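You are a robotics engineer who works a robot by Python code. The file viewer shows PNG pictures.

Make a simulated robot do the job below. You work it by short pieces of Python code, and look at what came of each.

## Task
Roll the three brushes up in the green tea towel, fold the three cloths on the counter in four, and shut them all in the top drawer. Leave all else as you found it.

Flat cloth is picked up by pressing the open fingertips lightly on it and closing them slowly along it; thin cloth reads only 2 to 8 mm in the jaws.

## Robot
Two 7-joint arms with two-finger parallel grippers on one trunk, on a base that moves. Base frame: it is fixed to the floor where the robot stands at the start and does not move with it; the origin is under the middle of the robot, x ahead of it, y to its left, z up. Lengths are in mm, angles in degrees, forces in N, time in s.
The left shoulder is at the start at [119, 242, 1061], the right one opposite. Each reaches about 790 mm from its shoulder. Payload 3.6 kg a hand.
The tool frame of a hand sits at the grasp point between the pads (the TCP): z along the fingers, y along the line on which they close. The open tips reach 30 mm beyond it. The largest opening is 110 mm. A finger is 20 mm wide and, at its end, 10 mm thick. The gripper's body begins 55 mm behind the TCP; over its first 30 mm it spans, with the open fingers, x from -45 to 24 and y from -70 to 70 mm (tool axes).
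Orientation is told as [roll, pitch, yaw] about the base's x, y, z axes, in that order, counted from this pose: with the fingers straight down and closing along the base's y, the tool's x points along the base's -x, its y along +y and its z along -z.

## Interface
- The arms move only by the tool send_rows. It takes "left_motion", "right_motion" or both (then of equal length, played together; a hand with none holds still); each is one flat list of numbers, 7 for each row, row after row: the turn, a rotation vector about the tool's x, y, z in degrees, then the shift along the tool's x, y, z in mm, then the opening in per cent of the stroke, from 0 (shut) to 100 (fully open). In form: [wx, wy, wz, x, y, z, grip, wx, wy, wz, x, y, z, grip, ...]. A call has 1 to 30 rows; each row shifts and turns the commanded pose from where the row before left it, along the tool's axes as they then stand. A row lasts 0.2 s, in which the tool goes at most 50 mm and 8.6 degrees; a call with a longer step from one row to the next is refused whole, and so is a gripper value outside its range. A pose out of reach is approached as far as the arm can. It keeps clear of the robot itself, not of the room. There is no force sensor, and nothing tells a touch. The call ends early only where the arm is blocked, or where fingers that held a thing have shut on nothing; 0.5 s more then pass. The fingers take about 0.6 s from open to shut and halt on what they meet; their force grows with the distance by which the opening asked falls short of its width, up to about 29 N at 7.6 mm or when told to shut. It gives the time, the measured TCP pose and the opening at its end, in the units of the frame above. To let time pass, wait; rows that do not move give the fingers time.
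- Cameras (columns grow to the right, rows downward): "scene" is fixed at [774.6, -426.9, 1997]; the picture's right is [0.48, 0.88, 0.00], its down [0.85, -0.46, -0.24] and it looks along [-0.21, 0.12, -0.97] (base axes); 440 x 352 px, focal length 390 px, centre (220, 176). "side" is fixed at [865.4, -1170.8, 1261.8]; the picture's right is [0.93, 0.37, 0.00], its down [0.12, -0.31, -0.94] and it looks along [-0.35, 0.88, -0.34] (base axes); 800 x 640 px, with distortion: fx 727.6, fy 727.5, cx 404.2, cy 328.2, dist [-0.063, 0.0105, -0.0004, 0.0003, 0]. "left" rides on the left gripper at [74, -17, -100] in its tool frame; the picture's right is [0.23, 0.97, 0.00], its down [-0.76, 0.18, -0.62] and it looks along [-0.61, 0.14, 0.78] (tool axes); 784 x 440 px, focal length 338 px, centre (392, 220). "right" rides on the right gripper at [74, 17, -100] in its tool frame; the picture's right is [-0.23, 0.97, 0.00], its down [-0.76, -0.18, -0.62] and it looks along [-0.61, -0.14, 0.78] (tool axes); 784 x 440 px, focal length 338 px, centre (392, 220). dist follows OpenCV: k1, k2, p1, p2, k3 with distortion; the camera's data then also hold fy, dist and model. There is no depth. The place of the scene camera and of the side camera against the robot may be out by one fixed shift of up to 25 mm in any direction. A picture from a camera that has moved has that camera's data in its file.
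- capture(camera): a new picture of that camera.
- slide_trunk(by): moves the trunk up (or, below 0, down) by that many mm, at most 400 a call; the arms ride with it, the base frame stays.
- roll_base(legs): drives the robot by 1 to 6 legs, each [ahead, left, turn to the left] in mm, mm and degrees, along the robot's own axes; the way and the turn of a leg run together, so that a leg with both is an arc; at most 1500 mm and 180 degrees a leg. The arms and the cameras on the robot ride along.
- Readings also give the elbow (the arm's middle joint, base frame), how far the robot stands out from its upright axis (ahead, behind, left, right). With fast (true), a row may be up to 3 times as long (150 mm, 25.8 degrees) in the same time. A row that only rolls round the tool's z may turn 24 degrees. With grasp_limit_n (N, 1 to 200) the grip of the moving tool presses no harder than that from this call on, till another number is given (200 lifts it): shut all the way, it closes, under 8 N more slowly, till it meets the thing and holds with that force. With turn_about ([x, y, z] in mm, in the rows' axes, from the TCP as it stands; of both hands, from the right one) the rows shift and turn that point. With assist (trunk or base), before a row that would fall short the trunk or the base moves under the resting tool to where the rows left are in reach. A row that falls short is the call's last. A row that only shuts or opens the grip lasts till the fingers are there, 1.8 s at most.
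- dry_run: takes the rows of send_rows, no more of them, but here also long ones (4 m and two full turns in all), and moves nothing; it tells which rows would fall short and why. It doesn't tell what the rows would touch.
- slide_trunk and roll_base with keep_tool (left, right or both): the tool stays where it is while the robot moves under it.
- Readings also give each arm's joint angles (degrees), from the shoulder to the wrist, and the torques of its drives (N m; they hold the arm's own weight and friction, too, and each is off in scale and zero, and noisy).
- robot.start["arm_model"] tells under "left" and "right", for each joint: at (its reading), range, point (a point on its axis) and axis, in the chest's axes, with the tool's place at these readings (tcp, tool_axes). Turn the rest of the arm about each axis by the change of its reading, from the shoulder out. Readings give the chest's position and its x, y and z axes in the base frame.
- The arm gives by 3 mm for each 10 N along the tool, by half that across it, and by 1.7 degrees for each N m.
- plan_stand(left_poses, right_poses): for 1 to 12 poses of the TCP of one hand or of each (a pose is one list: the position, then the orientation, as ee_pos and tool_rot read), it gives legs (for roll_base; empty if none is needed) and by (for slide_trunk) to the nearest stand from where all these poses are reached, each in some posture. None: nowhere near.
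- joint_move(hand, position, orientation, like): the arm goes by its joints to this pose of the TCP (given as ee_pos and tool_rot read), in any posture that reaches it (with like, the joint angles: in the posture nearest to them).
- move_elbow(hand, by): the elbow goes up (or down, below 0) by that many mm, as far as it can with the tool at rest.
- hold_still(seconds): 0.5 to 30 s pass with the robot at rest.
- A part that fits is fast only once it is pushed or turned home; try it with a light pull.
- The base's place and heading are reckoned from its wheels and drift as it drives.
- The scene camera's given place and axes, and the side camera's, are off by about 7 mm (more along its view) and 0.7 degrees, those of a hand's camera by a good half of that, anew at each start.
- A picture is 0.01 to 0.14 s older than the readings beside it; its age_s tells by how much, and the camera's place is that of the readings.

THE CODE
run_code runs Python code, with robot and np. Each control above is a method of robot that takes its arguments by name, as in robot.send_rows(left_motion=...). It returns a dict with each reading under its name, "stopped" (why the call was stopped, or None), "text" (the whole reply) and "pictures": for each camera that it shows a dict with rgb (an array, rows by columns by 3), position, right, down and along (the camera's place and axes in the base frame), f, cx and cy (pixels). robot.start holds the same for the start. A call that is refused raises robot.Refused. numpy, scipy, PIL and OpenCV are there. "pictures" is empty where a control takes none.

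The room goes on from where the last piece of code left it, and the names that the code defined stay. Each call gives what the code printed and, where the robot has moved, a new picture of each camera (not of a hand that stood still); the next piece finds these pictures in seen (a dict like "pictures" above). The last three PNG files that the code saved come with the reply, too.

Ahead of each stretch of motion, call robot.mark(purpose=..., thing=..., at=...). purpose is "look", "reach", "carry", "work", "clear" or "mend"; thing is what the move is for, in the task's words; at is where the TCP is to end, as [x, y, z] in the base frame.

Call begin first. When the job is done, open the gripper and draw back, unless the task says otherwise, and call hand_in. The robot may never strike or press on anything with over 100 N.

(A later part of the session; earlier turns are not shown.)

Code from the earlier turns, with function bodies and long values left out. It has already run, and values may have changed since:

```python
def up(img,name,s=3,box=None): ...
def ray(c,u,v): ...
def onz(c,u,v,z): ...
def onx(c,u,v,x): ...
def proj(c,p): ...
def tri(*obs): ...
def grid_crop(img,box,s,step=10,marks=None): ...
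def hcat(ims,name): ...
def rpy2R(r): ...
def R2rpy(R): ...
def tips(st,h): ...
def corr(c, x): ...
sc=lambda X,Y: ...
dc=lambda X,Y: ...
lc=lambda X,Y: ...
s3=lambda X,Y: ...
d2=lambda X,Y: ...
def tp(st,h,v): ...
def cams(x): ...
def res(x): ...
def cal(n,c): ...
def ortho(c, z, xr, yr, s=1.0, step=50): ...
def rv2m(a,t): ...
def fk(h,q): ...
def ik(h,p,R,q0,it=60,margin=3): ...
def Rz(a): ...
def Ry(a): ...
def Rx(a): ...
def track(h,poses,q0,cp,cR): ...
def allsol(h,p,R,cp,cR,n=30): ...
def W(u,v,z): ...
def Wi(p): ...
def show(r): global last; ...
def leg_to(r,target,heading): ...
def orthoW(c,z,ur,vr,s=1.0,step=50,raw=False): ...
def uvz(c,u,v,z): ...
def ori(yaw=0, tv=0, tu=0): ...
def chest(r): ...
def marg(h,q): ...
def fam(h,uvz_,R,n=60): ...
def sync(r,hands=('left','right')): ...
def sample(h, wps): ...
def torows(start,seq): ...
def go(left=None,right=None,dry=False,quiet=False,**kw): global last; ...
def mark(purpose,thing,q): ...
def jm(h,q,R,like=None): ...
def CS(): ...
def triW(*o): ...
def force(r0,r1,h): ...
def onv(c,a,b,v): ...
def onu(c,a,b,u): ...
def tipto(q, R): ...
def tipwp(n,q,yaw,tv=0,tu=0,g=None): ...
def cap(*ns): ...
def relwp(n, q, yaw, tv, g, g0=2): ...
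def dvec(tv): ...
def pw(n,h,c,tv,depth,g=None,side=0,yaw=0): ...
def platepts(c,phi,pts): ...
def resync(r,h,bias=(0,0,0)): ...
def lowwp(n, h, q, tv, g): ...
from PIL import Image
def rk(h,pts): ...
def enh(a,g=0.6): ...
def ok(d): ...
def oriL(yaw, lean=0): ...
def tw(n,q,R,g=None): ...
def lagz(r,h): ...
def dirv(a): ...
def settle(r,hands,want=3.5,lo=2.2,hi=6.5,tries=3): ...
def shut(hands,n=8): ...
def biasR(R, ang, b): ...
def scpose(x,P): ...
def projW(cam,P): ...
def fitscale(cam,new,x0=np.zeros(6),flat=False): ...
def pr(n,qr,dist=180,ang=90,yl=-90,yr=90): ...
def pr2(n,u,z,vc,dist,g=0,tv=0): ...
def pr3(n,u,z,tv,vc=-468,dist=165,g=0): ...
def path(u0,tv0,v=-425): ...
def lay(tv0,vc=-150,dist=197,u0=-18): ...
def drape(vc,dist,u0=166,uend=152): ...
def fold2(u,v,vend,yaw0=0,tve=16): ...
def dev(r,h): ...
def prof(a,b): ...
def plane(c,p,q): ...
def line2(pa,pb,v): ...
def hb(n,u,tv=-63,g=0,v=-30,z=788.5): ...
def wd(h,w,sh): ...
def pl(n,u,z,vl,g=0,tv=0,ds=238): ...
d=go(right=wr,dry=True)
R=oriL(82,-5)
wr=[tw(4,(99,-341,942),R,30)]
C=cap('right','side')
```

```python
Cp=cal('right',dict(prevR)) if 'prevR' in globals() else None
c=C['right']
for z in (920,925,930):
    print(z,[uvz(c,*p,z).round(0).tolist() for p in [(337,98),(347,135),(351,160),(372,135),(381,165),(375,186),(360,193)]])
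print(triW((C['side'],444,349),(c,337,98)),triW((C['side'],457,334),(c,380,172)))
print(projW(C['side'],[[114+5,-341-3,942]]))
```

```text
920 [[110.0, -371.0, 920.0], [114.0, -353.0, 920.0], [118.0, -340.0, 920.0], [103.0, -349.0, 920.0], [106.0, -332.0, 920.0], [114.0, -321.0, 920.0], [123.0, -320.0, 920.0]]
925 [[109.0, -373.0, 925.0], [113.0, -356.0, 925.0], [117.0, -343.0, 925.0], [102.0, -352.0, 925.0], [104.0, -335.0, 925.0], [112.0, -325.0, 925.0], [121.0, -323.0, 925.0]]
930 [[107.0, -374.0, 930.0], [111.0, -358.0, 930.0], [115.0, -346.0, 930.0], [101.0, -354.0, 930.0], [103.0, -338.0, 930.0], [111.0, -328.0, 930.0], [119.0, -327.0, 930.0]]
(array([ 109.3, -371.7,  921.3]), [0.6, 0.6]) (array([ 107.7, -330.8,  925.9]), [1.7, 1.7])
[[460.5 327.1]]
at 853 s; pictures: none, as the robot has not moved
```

```python
R=oriL(77,-4)
r=go(right=[tw(1,(94.5,-338,934),R,30),tw(3,(95.5,-338,914.5),R,30)])
C=cap('right','side')
hcat([grid_crop(enh(C['right']['rgb'],0.6),(280,40,520,240),3.5,20),grid_crop(enh(C['side']['rgb'],0.6),(405,300,505,375),9,10)],'a.png')
```

```text
t 853.9 stopped None
left uvz [ 139.8 -190.6  964.6] rot [ 0.2  0.1 -4.3] grip 2.2 q [  92.9   51.8 -111.9   97.2  108.8  -80.    68.9] tq [12.46, 0.24, 6.71, -0.75, 0.0, 0.0, -0.13]
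right uvz [  95.4 -339.7  944. ] rot [ 0.  -3.9 72.7] grip 29.7 q [  78.9  -15.7 -100.1   59.4  105.6  -87.6   26.4] tq [14.01, -2.06, 5.11, 1.59, 0.04, 0.14, 0.09]
right lag [ 0.4  0.3 -0.4] 0.1
at 854 s; pictures: scene, right, side, a.png
```

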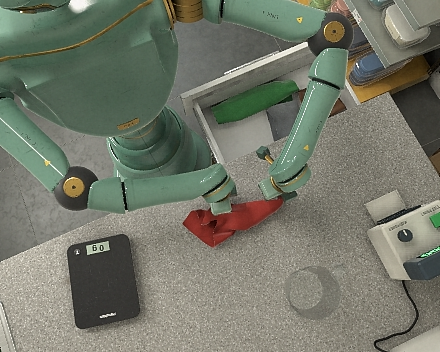

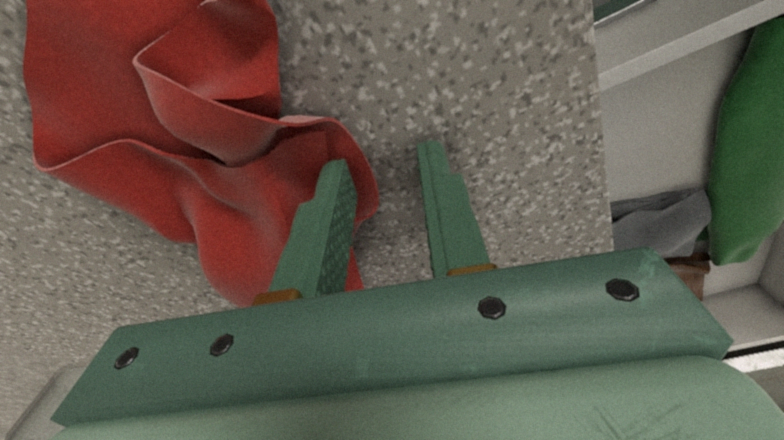

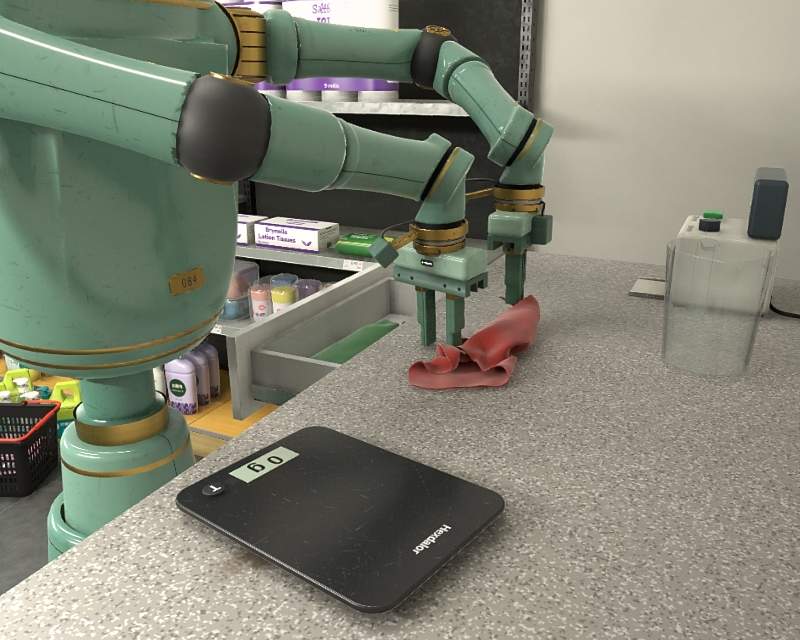

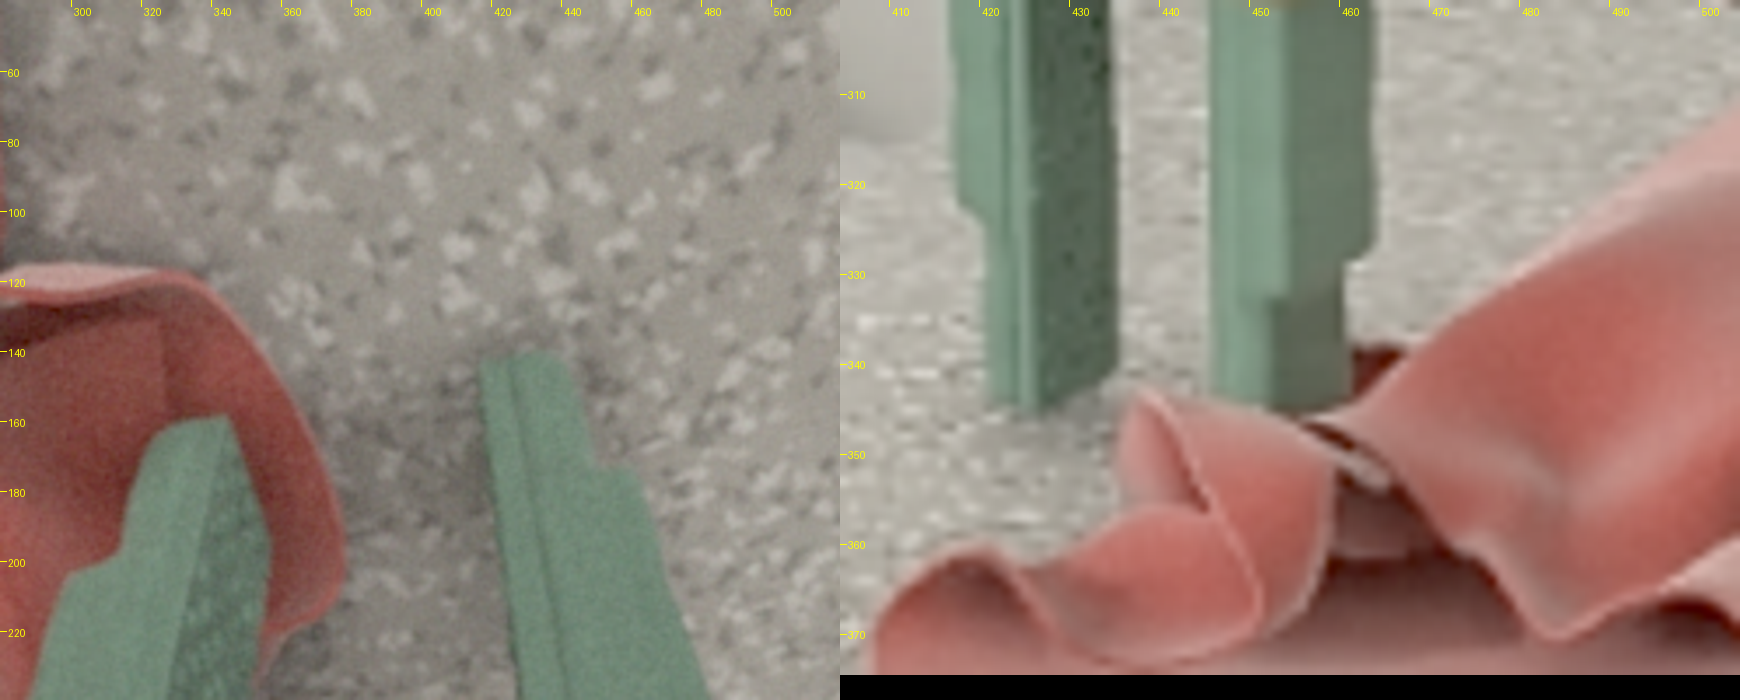

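```python
r=go(right=[tw(1,(96.5,-338,912.5),R,30),tw(5,(108.5,-341,912.5),R,4),(1,None,None,0),(2,None,None,0)],quiet=True);print(r['right_grip_width'])
Ca=cap('right')
mark('mend','red cloth',(100,-335,990))
r=go(right=[tw(2,(106,-338,930),R,0),tw(3,(92,-338,965),oriL(82,-4),0)])
C=cap('right','side')
hcat([grid_crop(enh(Ca['right']['rgb'],0.6),(280,40,520,240),3,20),grid_crop(enh(C['right']['rgb'],0.6),(280,40,520,240),3,20)],'a.png')
grid_crop(enh(C['side']['rgb'],0.6),(385,270,555,400),6,10).save('b.png')
```

```text
right lag [ 0.4 -0.1  0.4] 0.5
1.9
t 857.8 stopped None
left uvz [ 139.8 -190.6  964.6] rot [ 0.2  0.1 -4.3] grip 2.2 q [  92.9   51.8 -111.9   97.2  108.8  -80.    68.9] tq [12.73, 0.01, 6.77, 0.0, 0.0, -0.03, -0.13]
right uvz [  91.8 -339.9  994.5] rot [ 0.  -4.  77.5] grip 1.9 q [ 84.  -13.8 -96.6  65.5 110.7 -93.4  26.7] tq [13.76, -1.02, 6.48, 0.64, 0.13, 0.0, -0.07]
right lag [ 0.1  0.2 -0.4] 0.2
at 858 s; pictures: scene, right, side, a.png, b.png
```

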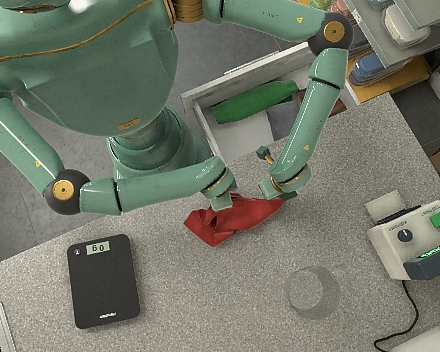

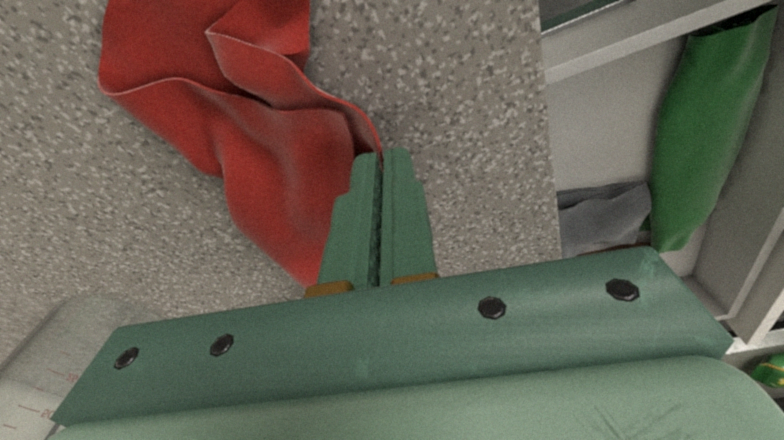

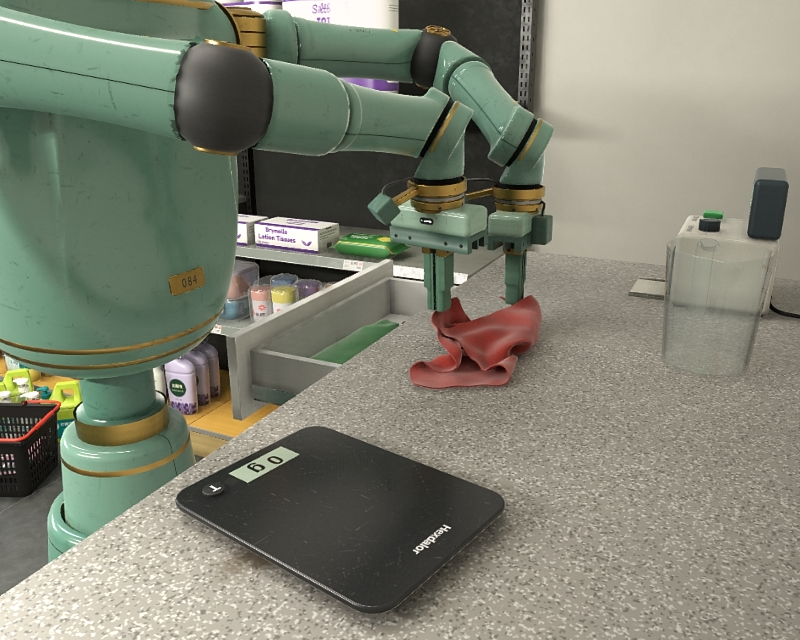

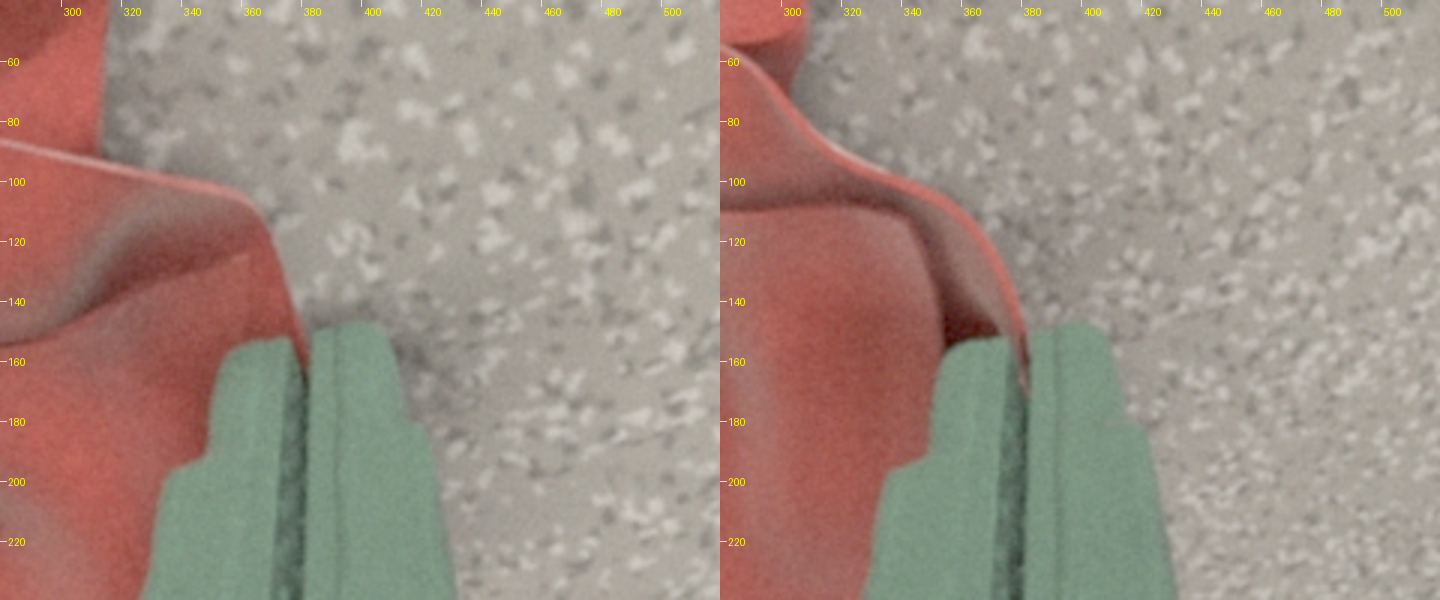

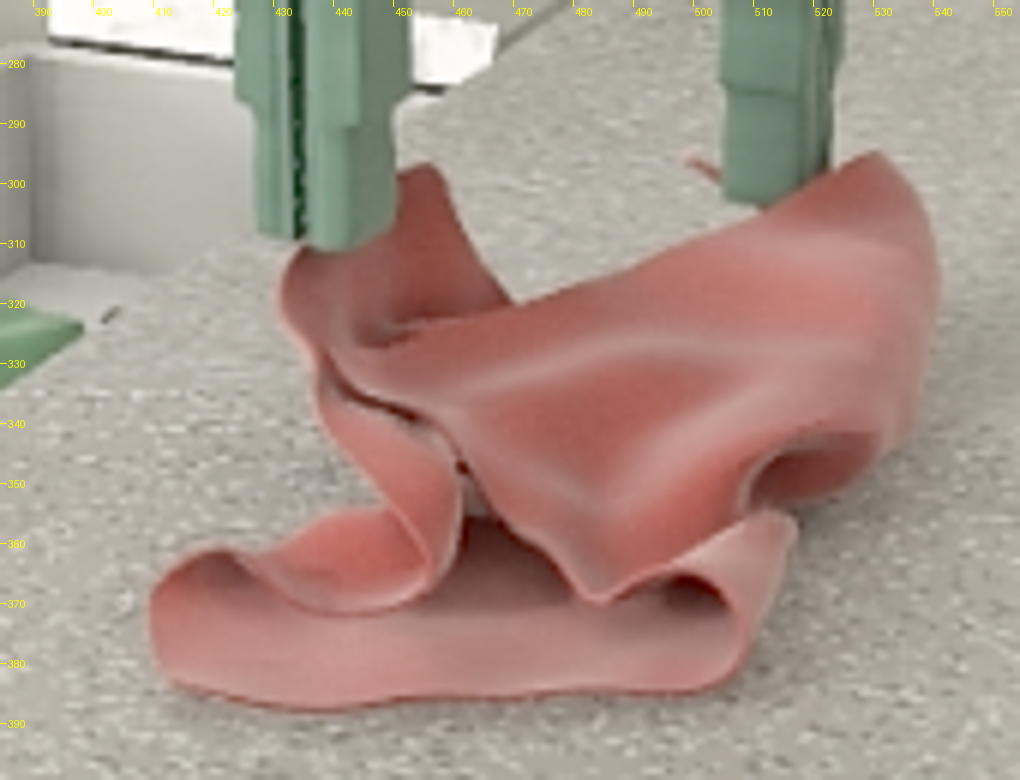

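```python
mark('mend','red cloth',(90,-310,1180))
wl=[tipwp(4,(135,-205,950),-25,0,0,0),tipwp(5,(105,-260,1040),-62,0,0,0),tipwp(5,(85,-315,1150),-90,0,0,0)]
wr=[tipwp(4,(40,-365,985),85,0,0,0),tipwp(5,(60,-445,1060),90,0,0,0),tipwp(5,(89,-510,1153),90,0,0,0)]
d=go(left=wl,right=wr,dry=True)
if ok(d):
    r=go(left=wl,right=wr)
    C=cap('left','right','side','scene')
    hcat([grid_crop(enh(C['side']['rgb'],0.7),(330,140,560,410),3.2,50),grid_crop(enh(C['scene']['rgb'],0.7),(120,150,280,290),5,50)],'a.png')
```

```text
left rows 14 max turn 7.4 max step 30.4
right rows 14 max turn 1.2 max step 28.6
every row is in reach
t 861.3 stopped None
left uvz [  85.1 -315.2 1179.9] rot [  0.2  -0.1 -94.2] grip 2.2 q [ 114.2   43.2  -98.3  113.6  140.  -108.3   13.8] tq [11.65, -1.02, 6.82, -1.92, -0.09, 0.06, -0.15]
right uvz [  88.5 -509.8 1183.5] rot [ 0.1  0.  85.6] grip 1.9 q [ 108.7   16.3  -91.1   98.3  140.3 -110.9   28.3] tq [13.82, 0.59, 6.68, -2.08, 0.01, 0.01, 0.03]
left lag [ 0.1 -0.2 -0.1] 0.2
right lag [-0.5  0.2  0.5] 0.2
at 864 s; pictures: scene, right, left, side, a.png
```

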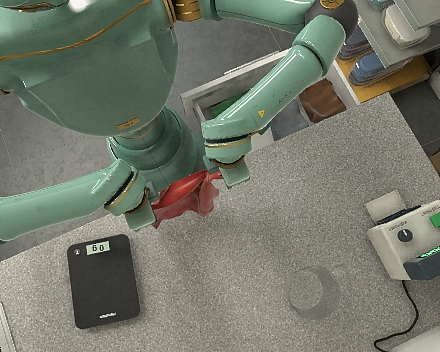

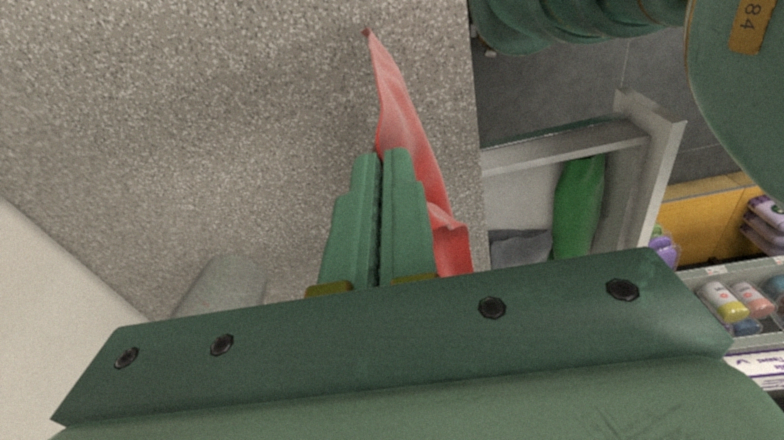

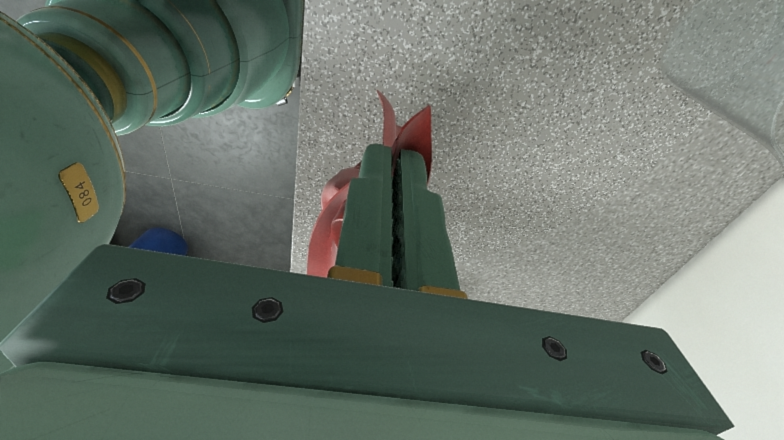

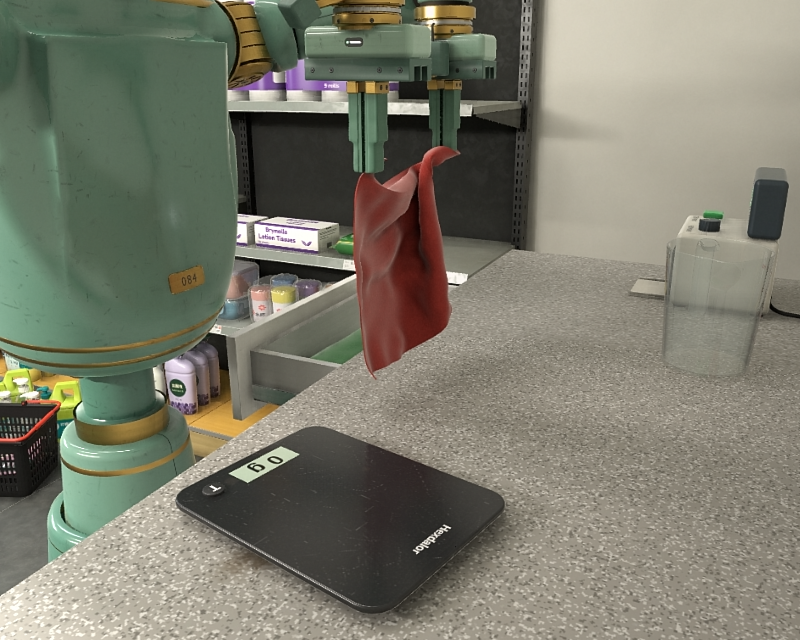

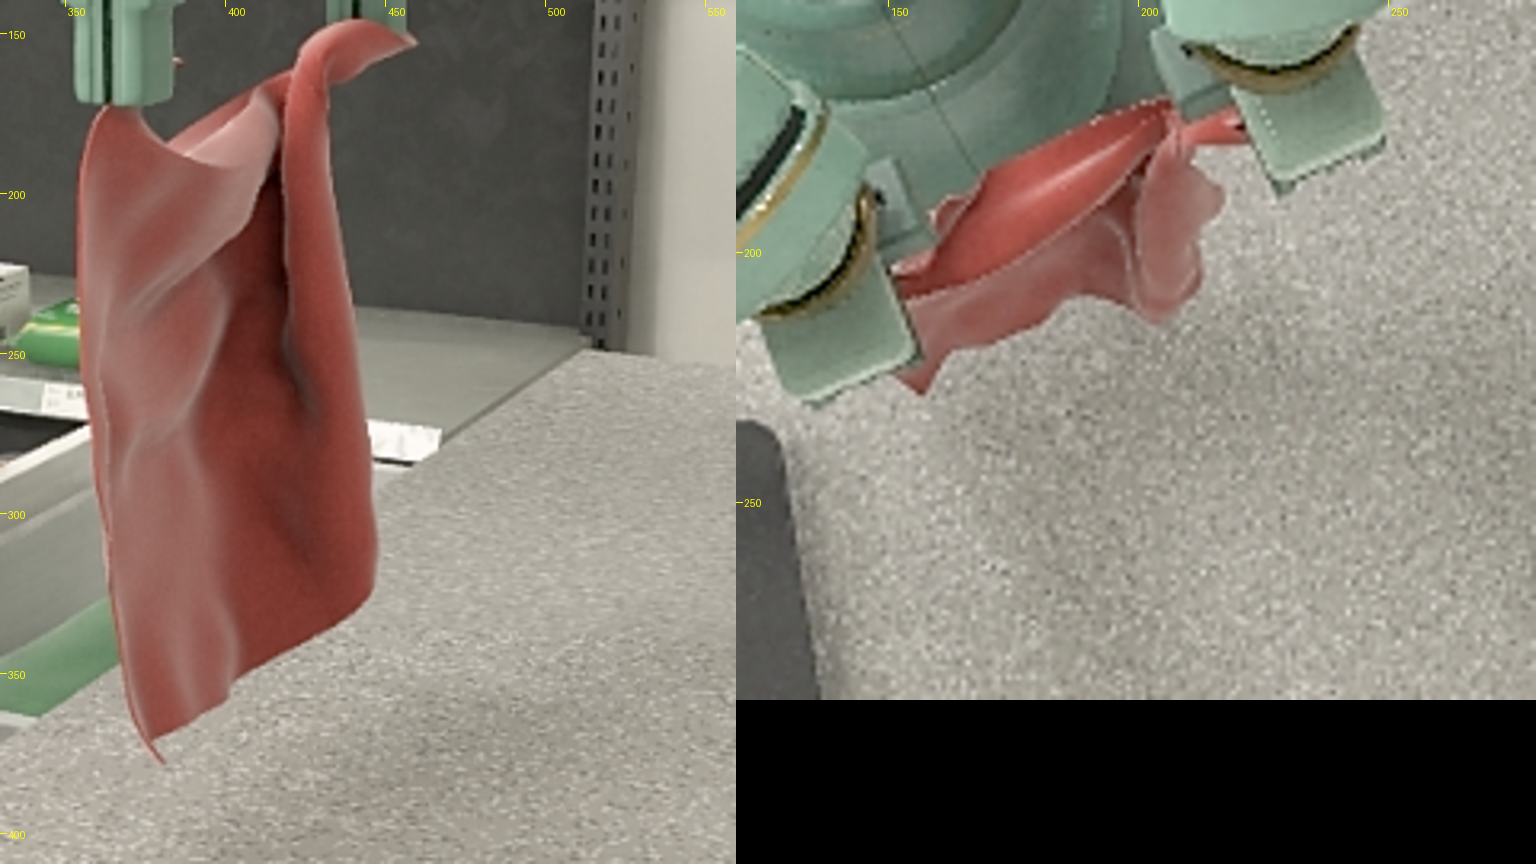

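```python
vc=-410;ds=207
mark('work','red cloth',(238,-306,944))
w=[pr2(4,-12,1128,vc,ds,0,10),pr2(2,-18,1084,vc,ds,0,10)]
wl=[a for a,b in w];wr=[b for a,b in w]
d=go(left=wl,right=wr,dry=True)
if ok(d):
    r=go(left=wl,right=wr)
    C=cap('left','right','side','scene')
    hcat([grid_crop(enh(C['side']['rgb'],0.7),(240,190,470,440),3.2,50),grid_crop(enh(C['scene']['rgb'],0.7),(110,120,260,250),5,50)],'a.png')
```

```text
left rows 6 max turn 2.5 max step 29.6
right rows 6 max turn 2.5 max step 29.5
every row is in reach
t 866.7 stopped None
left uvz [ -14.  -307.2 1113.4] rot [ -9.8  -0.2 -94.2] grip 2.2 q [ 108.4   49.5 -102.5  131.1  137.2 -101.8   20.5] tq [10.59, -0.27, 6.24, -1.15, 0.26, -0.02, -0.15]
right uvz [  -9.4 -512.4 1116. ] rot [10.3  0.3 85.7] grip 1.9 q [ 102.6   17.9  -95.   114.6  137.8 -100.9   36.5] tq [13.13, 0.94, 6.72, -0.84, 0.26, 0.12, 0.02]
left lag [-1.2 -0.7 -0.1] 0.3
right lag [-0.6  1.1 -0.5] 0.4
at 869 s; pictures: scene, right, left, side, a.png
```

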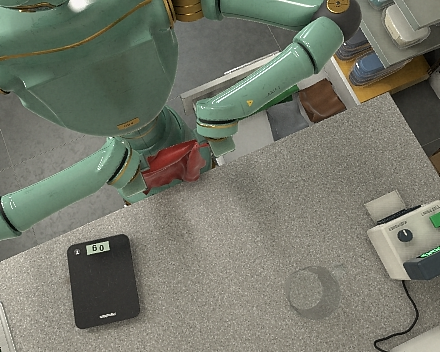

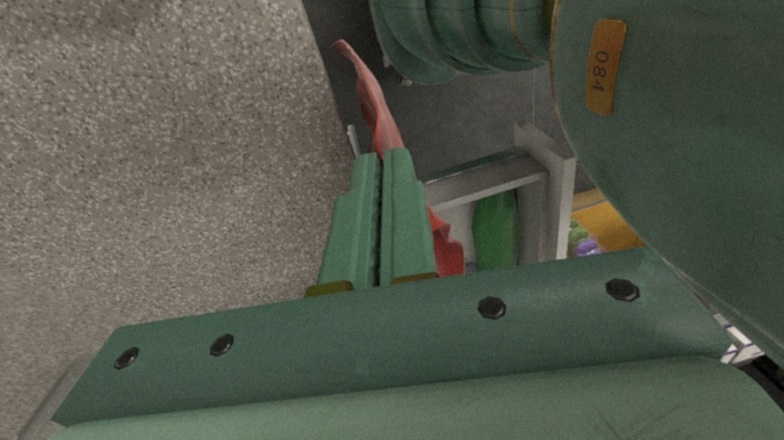

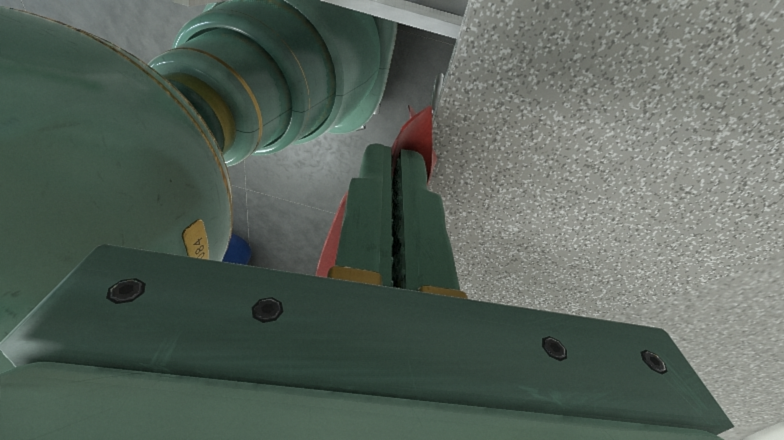

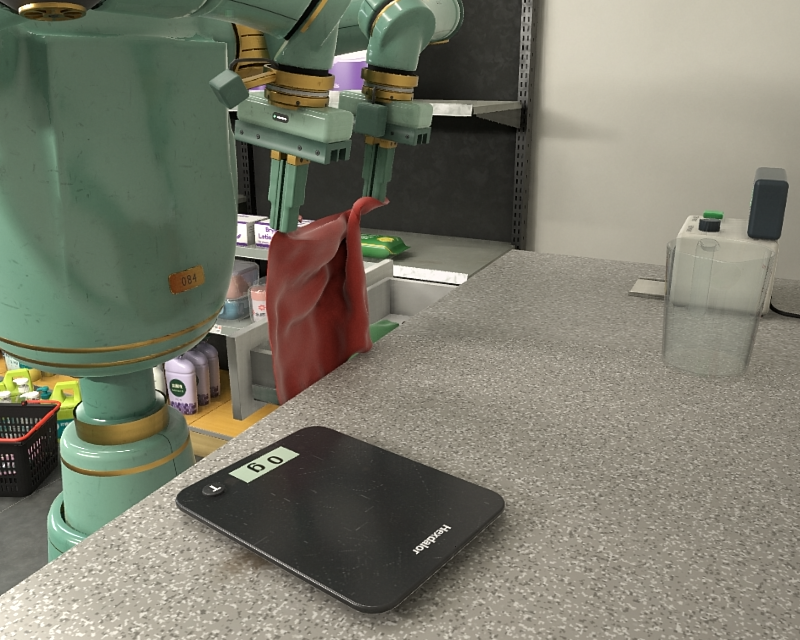

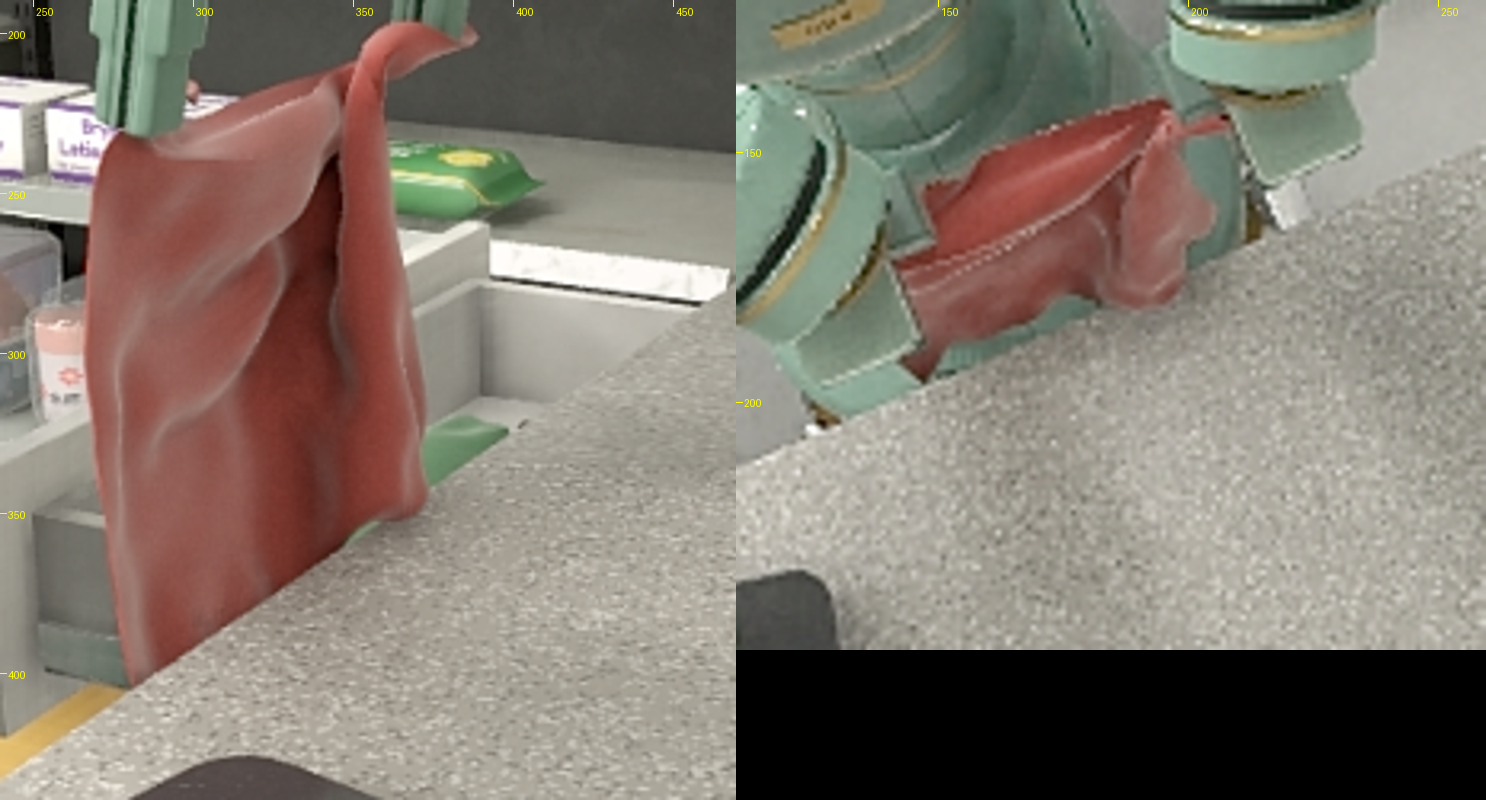

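```python
w=[pr2(3,60,1058,vc,ds,0,8),pr2(4,145,1000,vc,ds,0,5),pr2(3,202,945,vc,ds,0,2),pr2(3,242,916,vc,ds,0,0)]
wl=[a for a,b in w];wr=[b for a,b in w]
d=go(left=wl,right=wr,dry=True)
if ok(d):
    r=go(left=wl,right=wr)
    C=cap('left','right','side','scene')
    hcat([grid_crop(enh(C['side']['rgb'],0.7),(310,300,600,460),3.2,50),orthoW(C['scene'],907,(-30,300),(-580,-250),2.2,50)],'a.png')
```

```text
left rows 13 max turn 1.0 max step 31.5
right rows 13 max turn 1.0 max step 31.5
every row is in reach
t 872.8 stopped None
left uvz [ 241.8 -306.7  945.8] rot [ -0.1   0.  -94.1] grip 2.2 q [ 81.1  23.7 -95.2  62.8 110.5 -89.7 -23.3] tq [15.87, 0.91, 5.87, -0.14, -0.09, 0.04, -0.21]
right uvz [ 245.7 -514.   948.2] rot [-0.1  0.  85.8] grip 1.9 q [ 78.9  -2.6 -90.3  40.3 107.8 -94.  -17.8] tq [17.61, -0.34, 4.16, 1.22, 0.08, -0.03, 0.0]
left lag [-0.2 -0.2 -0.2] 0.2
right lag [-0.3 -0.5 -0.8] 0.1
at 873 s; pictures: scene, right, left, side, a.png
```

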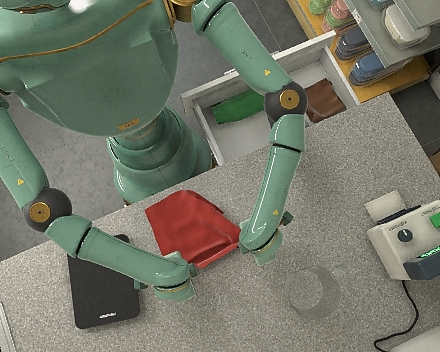

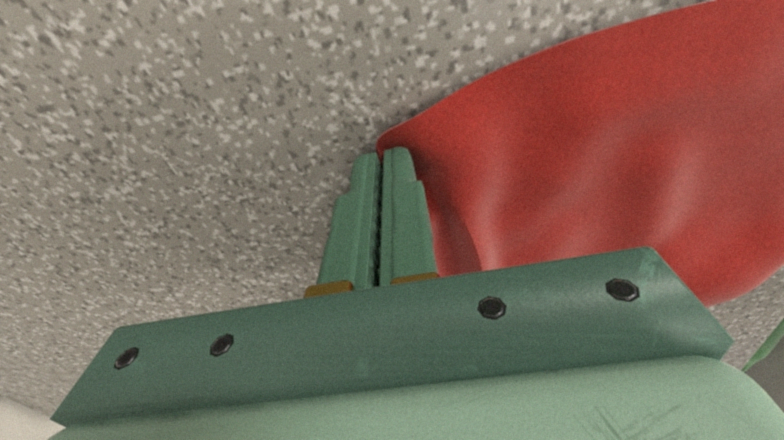

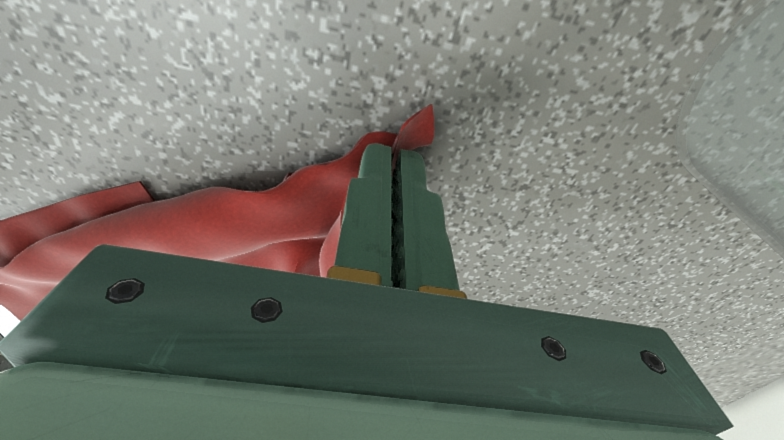

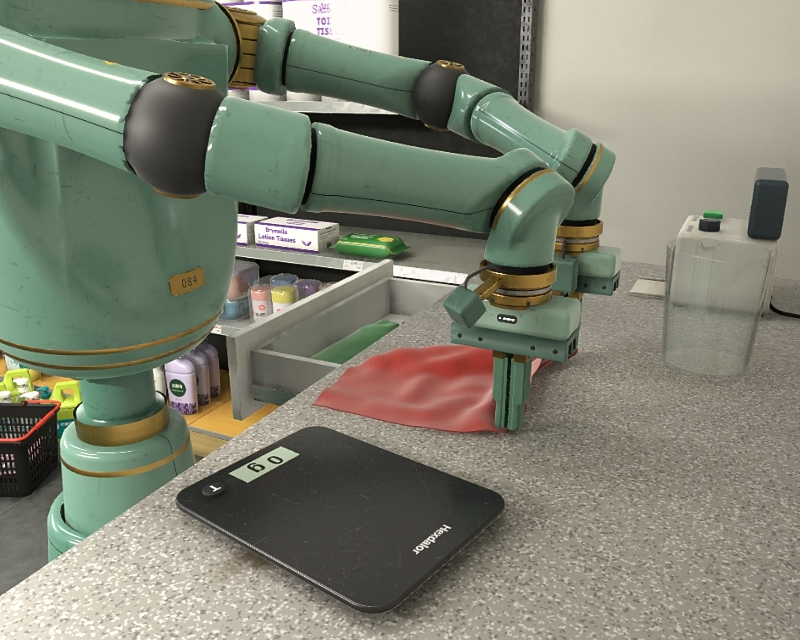

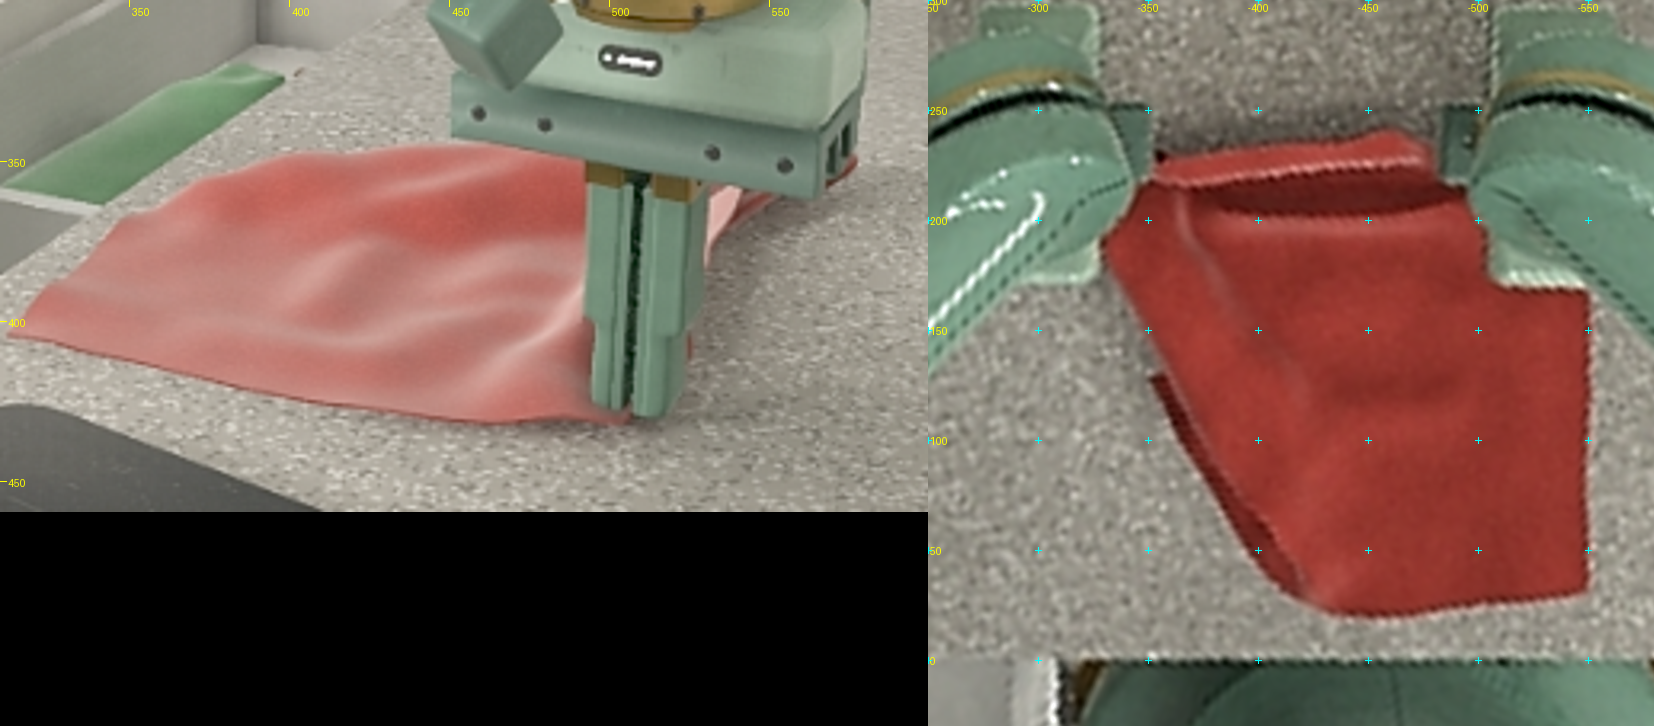

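```python
mark('mend','red cloth',(70,-330,1190))
wl=[tipwp(5,(190,-312,1030),-90,0,0,0),tipwp(5,(85,-335,1165),-130,0,0,0)]
wr=[tipwp(5,(194,-512,1033),90,0,0,0),tipwp(5,(89,-510,1160),90,0,0,0)]
d=go(left=wl,right=wr,dry=True)
if ok(d):
    r=go(left=wl,right=wr)
    C=cap('left','right','side','scene')
    hcat([grid_crop(enh(C['side']['rgb'],0.7),(330,110,530,400),3.2,50),grid_crop(enh(C['scene']['rgb'],0.7),(130,150,260,260),7,50)],'a.png')
```

```text
left rows 10 max turn 8.0 max step 41.9
right rows 10 max turn 0.0 max step 40.0
every row is in reach
t 875.4 stopped None
left uvz [  84.6 -335.2 1194.7] rot [  -0.2    0.1 -134.1] grip 2.4 q [ 110.9   39.7  -91.2  111.6  143.9 -115.7  -19.3] tq [12.09, -0.86, 6.49, -2.32, 0.09, -0.11, -0.17]
right uvz [  88.7 -509.7 1189.4] rot [ 0.   0.  85.5] grip 1.9 q [ 109.3   16.2  -90.3   97.9  141.4 -112.1   29. ] tq [13.77, 1.52, 6.85, -1.83, 0.04, 0.07, -0.07]
left lag [-0.4 -0.2 -0.3] 0.3
right lag [-0.3  0.3 -0.6] 0.2
at 878 s; pictures: scene, right, left, side, a.png
```

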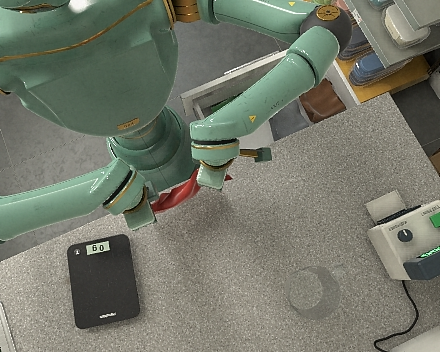

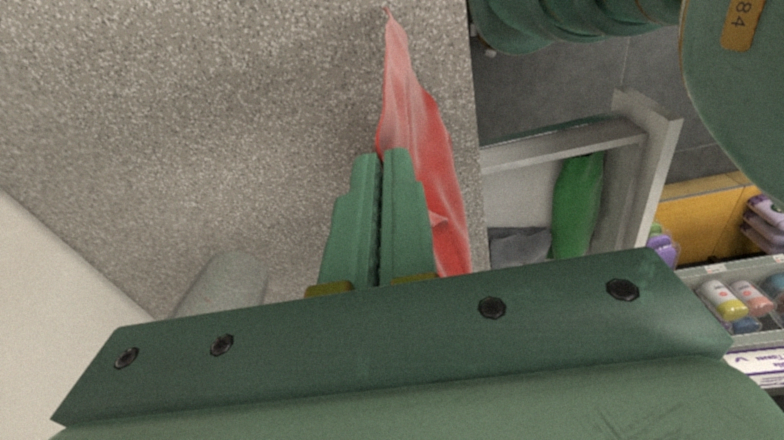

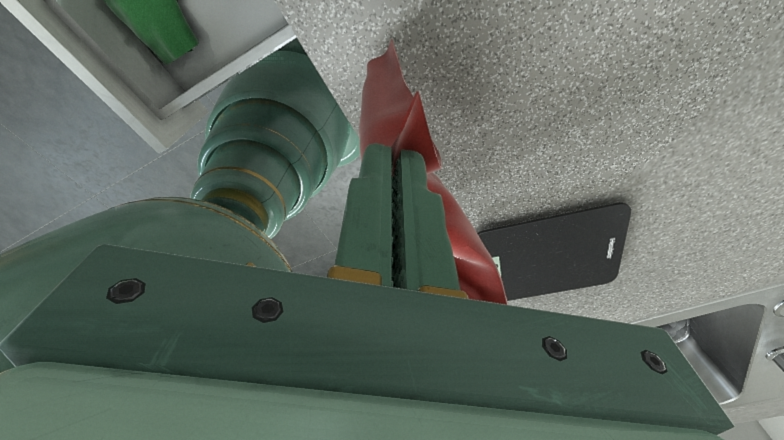

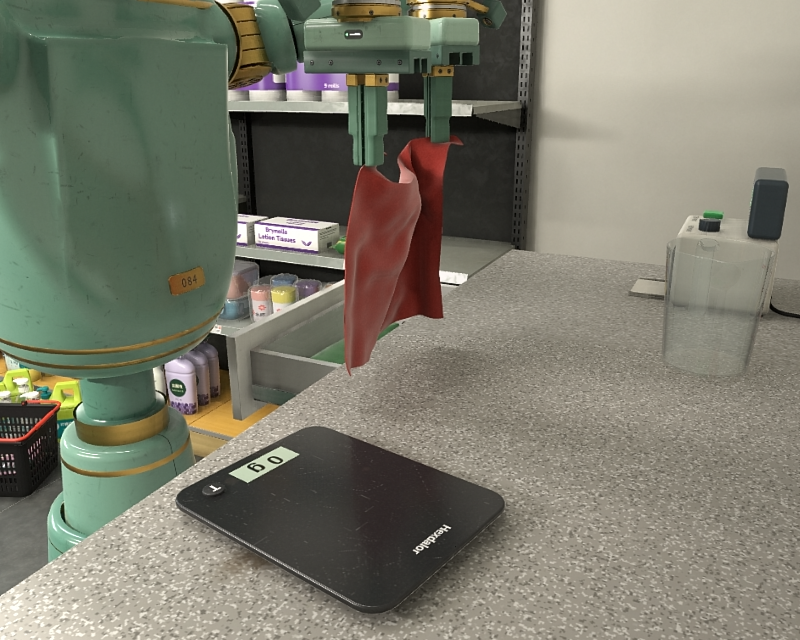

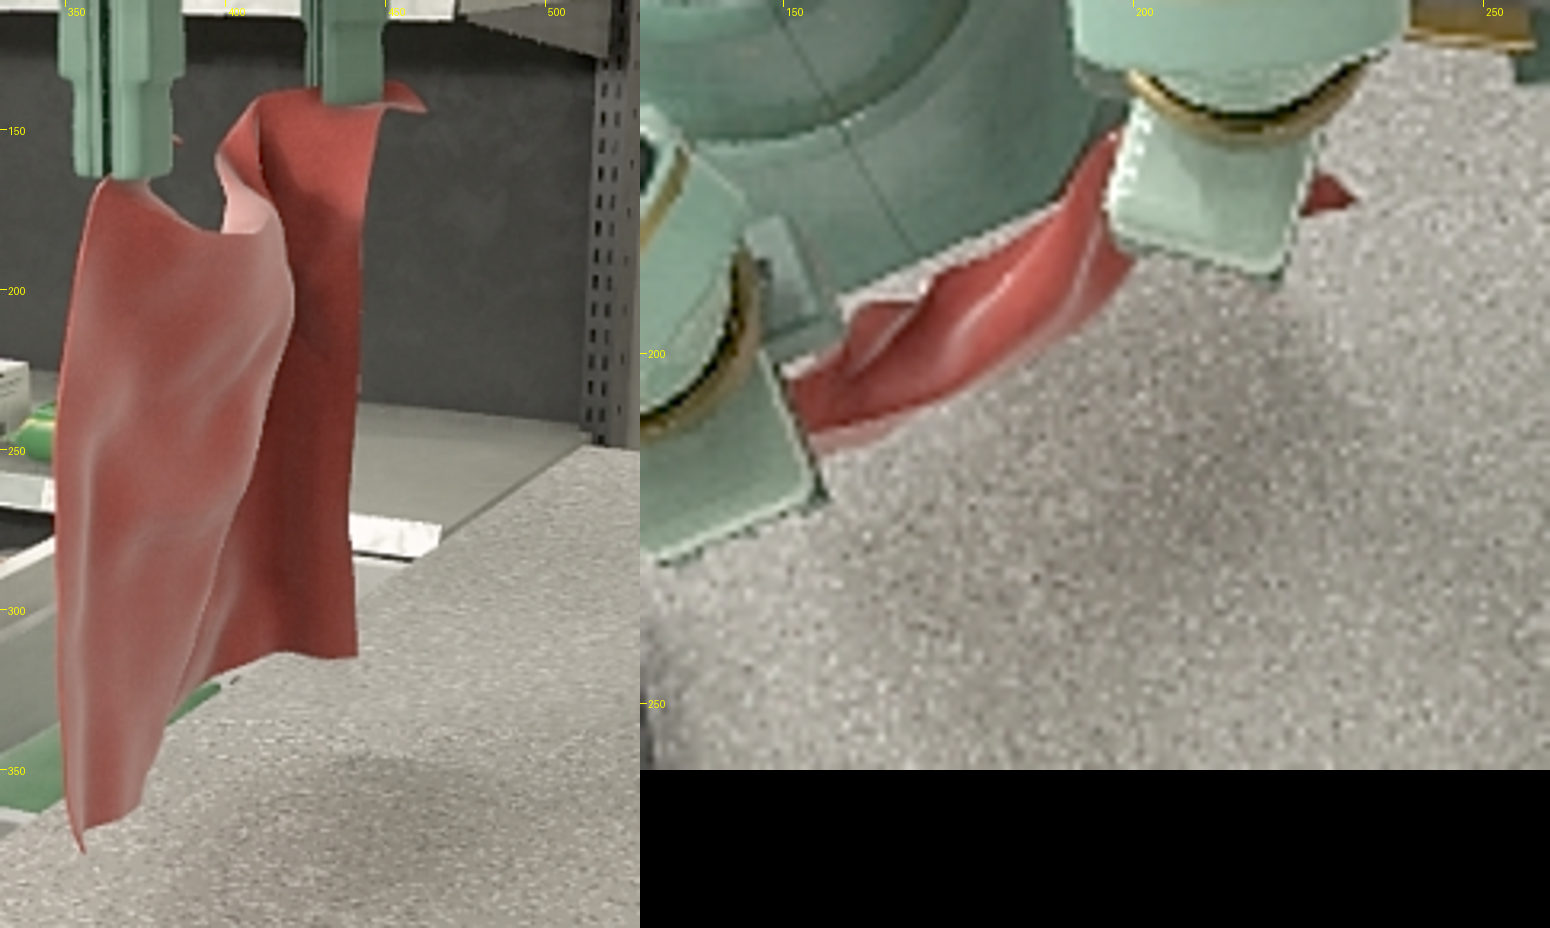

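```python
vc=-412;ds=205
mark('work','red cloth',(242,-310,944))
w=[pr2(5,-32,1140,vc,ds,0,12),pr2(3,-36,1078,vc,ds,0,12)]
wl=[a for a,b in w];wr=[b for a,b in w]
w2=[pr2(4,60,1058,vc,ds,0,8),pr2(4,145,1000,vc,ds,0,5),pr2(3,202,945,vc,ds,0,2),pr2(3,242,916,vc,ds,0,0)]
d=go(left=wl+[a for a,b in w2],right=wr+[b for a,b in w2],dry=True)
if ok(d):
    r=go(left=wl,right=wr)
    C=cap('left','right','side','scene')
    hcat([grid_crop(enh(C['side']['rgb'],0.7),(230,190,460,440),3.2,50),grid_crop(enh(C['scene']['rgb'],0.7),(110,120,260,250),5,50)],'a.png')
```

```text
left rows 22 max turn 8.3 max step 30.5
right rows 22 max turn 2.4 max step 29.5
every row is in reach
t 880.8 stopped None
left uvz [ -30.2 -309.4 1106.4] rot [-12.   -0.2 -94.4] grip 2.2 q [ 110.2   49.1 -105.7  133.1  137.5  -98.6   20.1] tq [10.27, -0.41, 6.18, -1.24, 0.24, 0.02, -0.06]
right uvz [ -25.9 -513.5 1110.2] rot [11.9  0.1 85.8] grip 1.9 q [101.8  18.1 -94.9 117.1 137.9 -99.7  37.8] tq [13.18, 1.36, 6.51, -0.71, 0.3, 0.11, 0.05]
left lag [-0.4  0.1 -0.9] 0.2
right lag [-0.1  1.  -0.1] 0.2
at 883 s; pictures: scene, right, left, side, a.png
```

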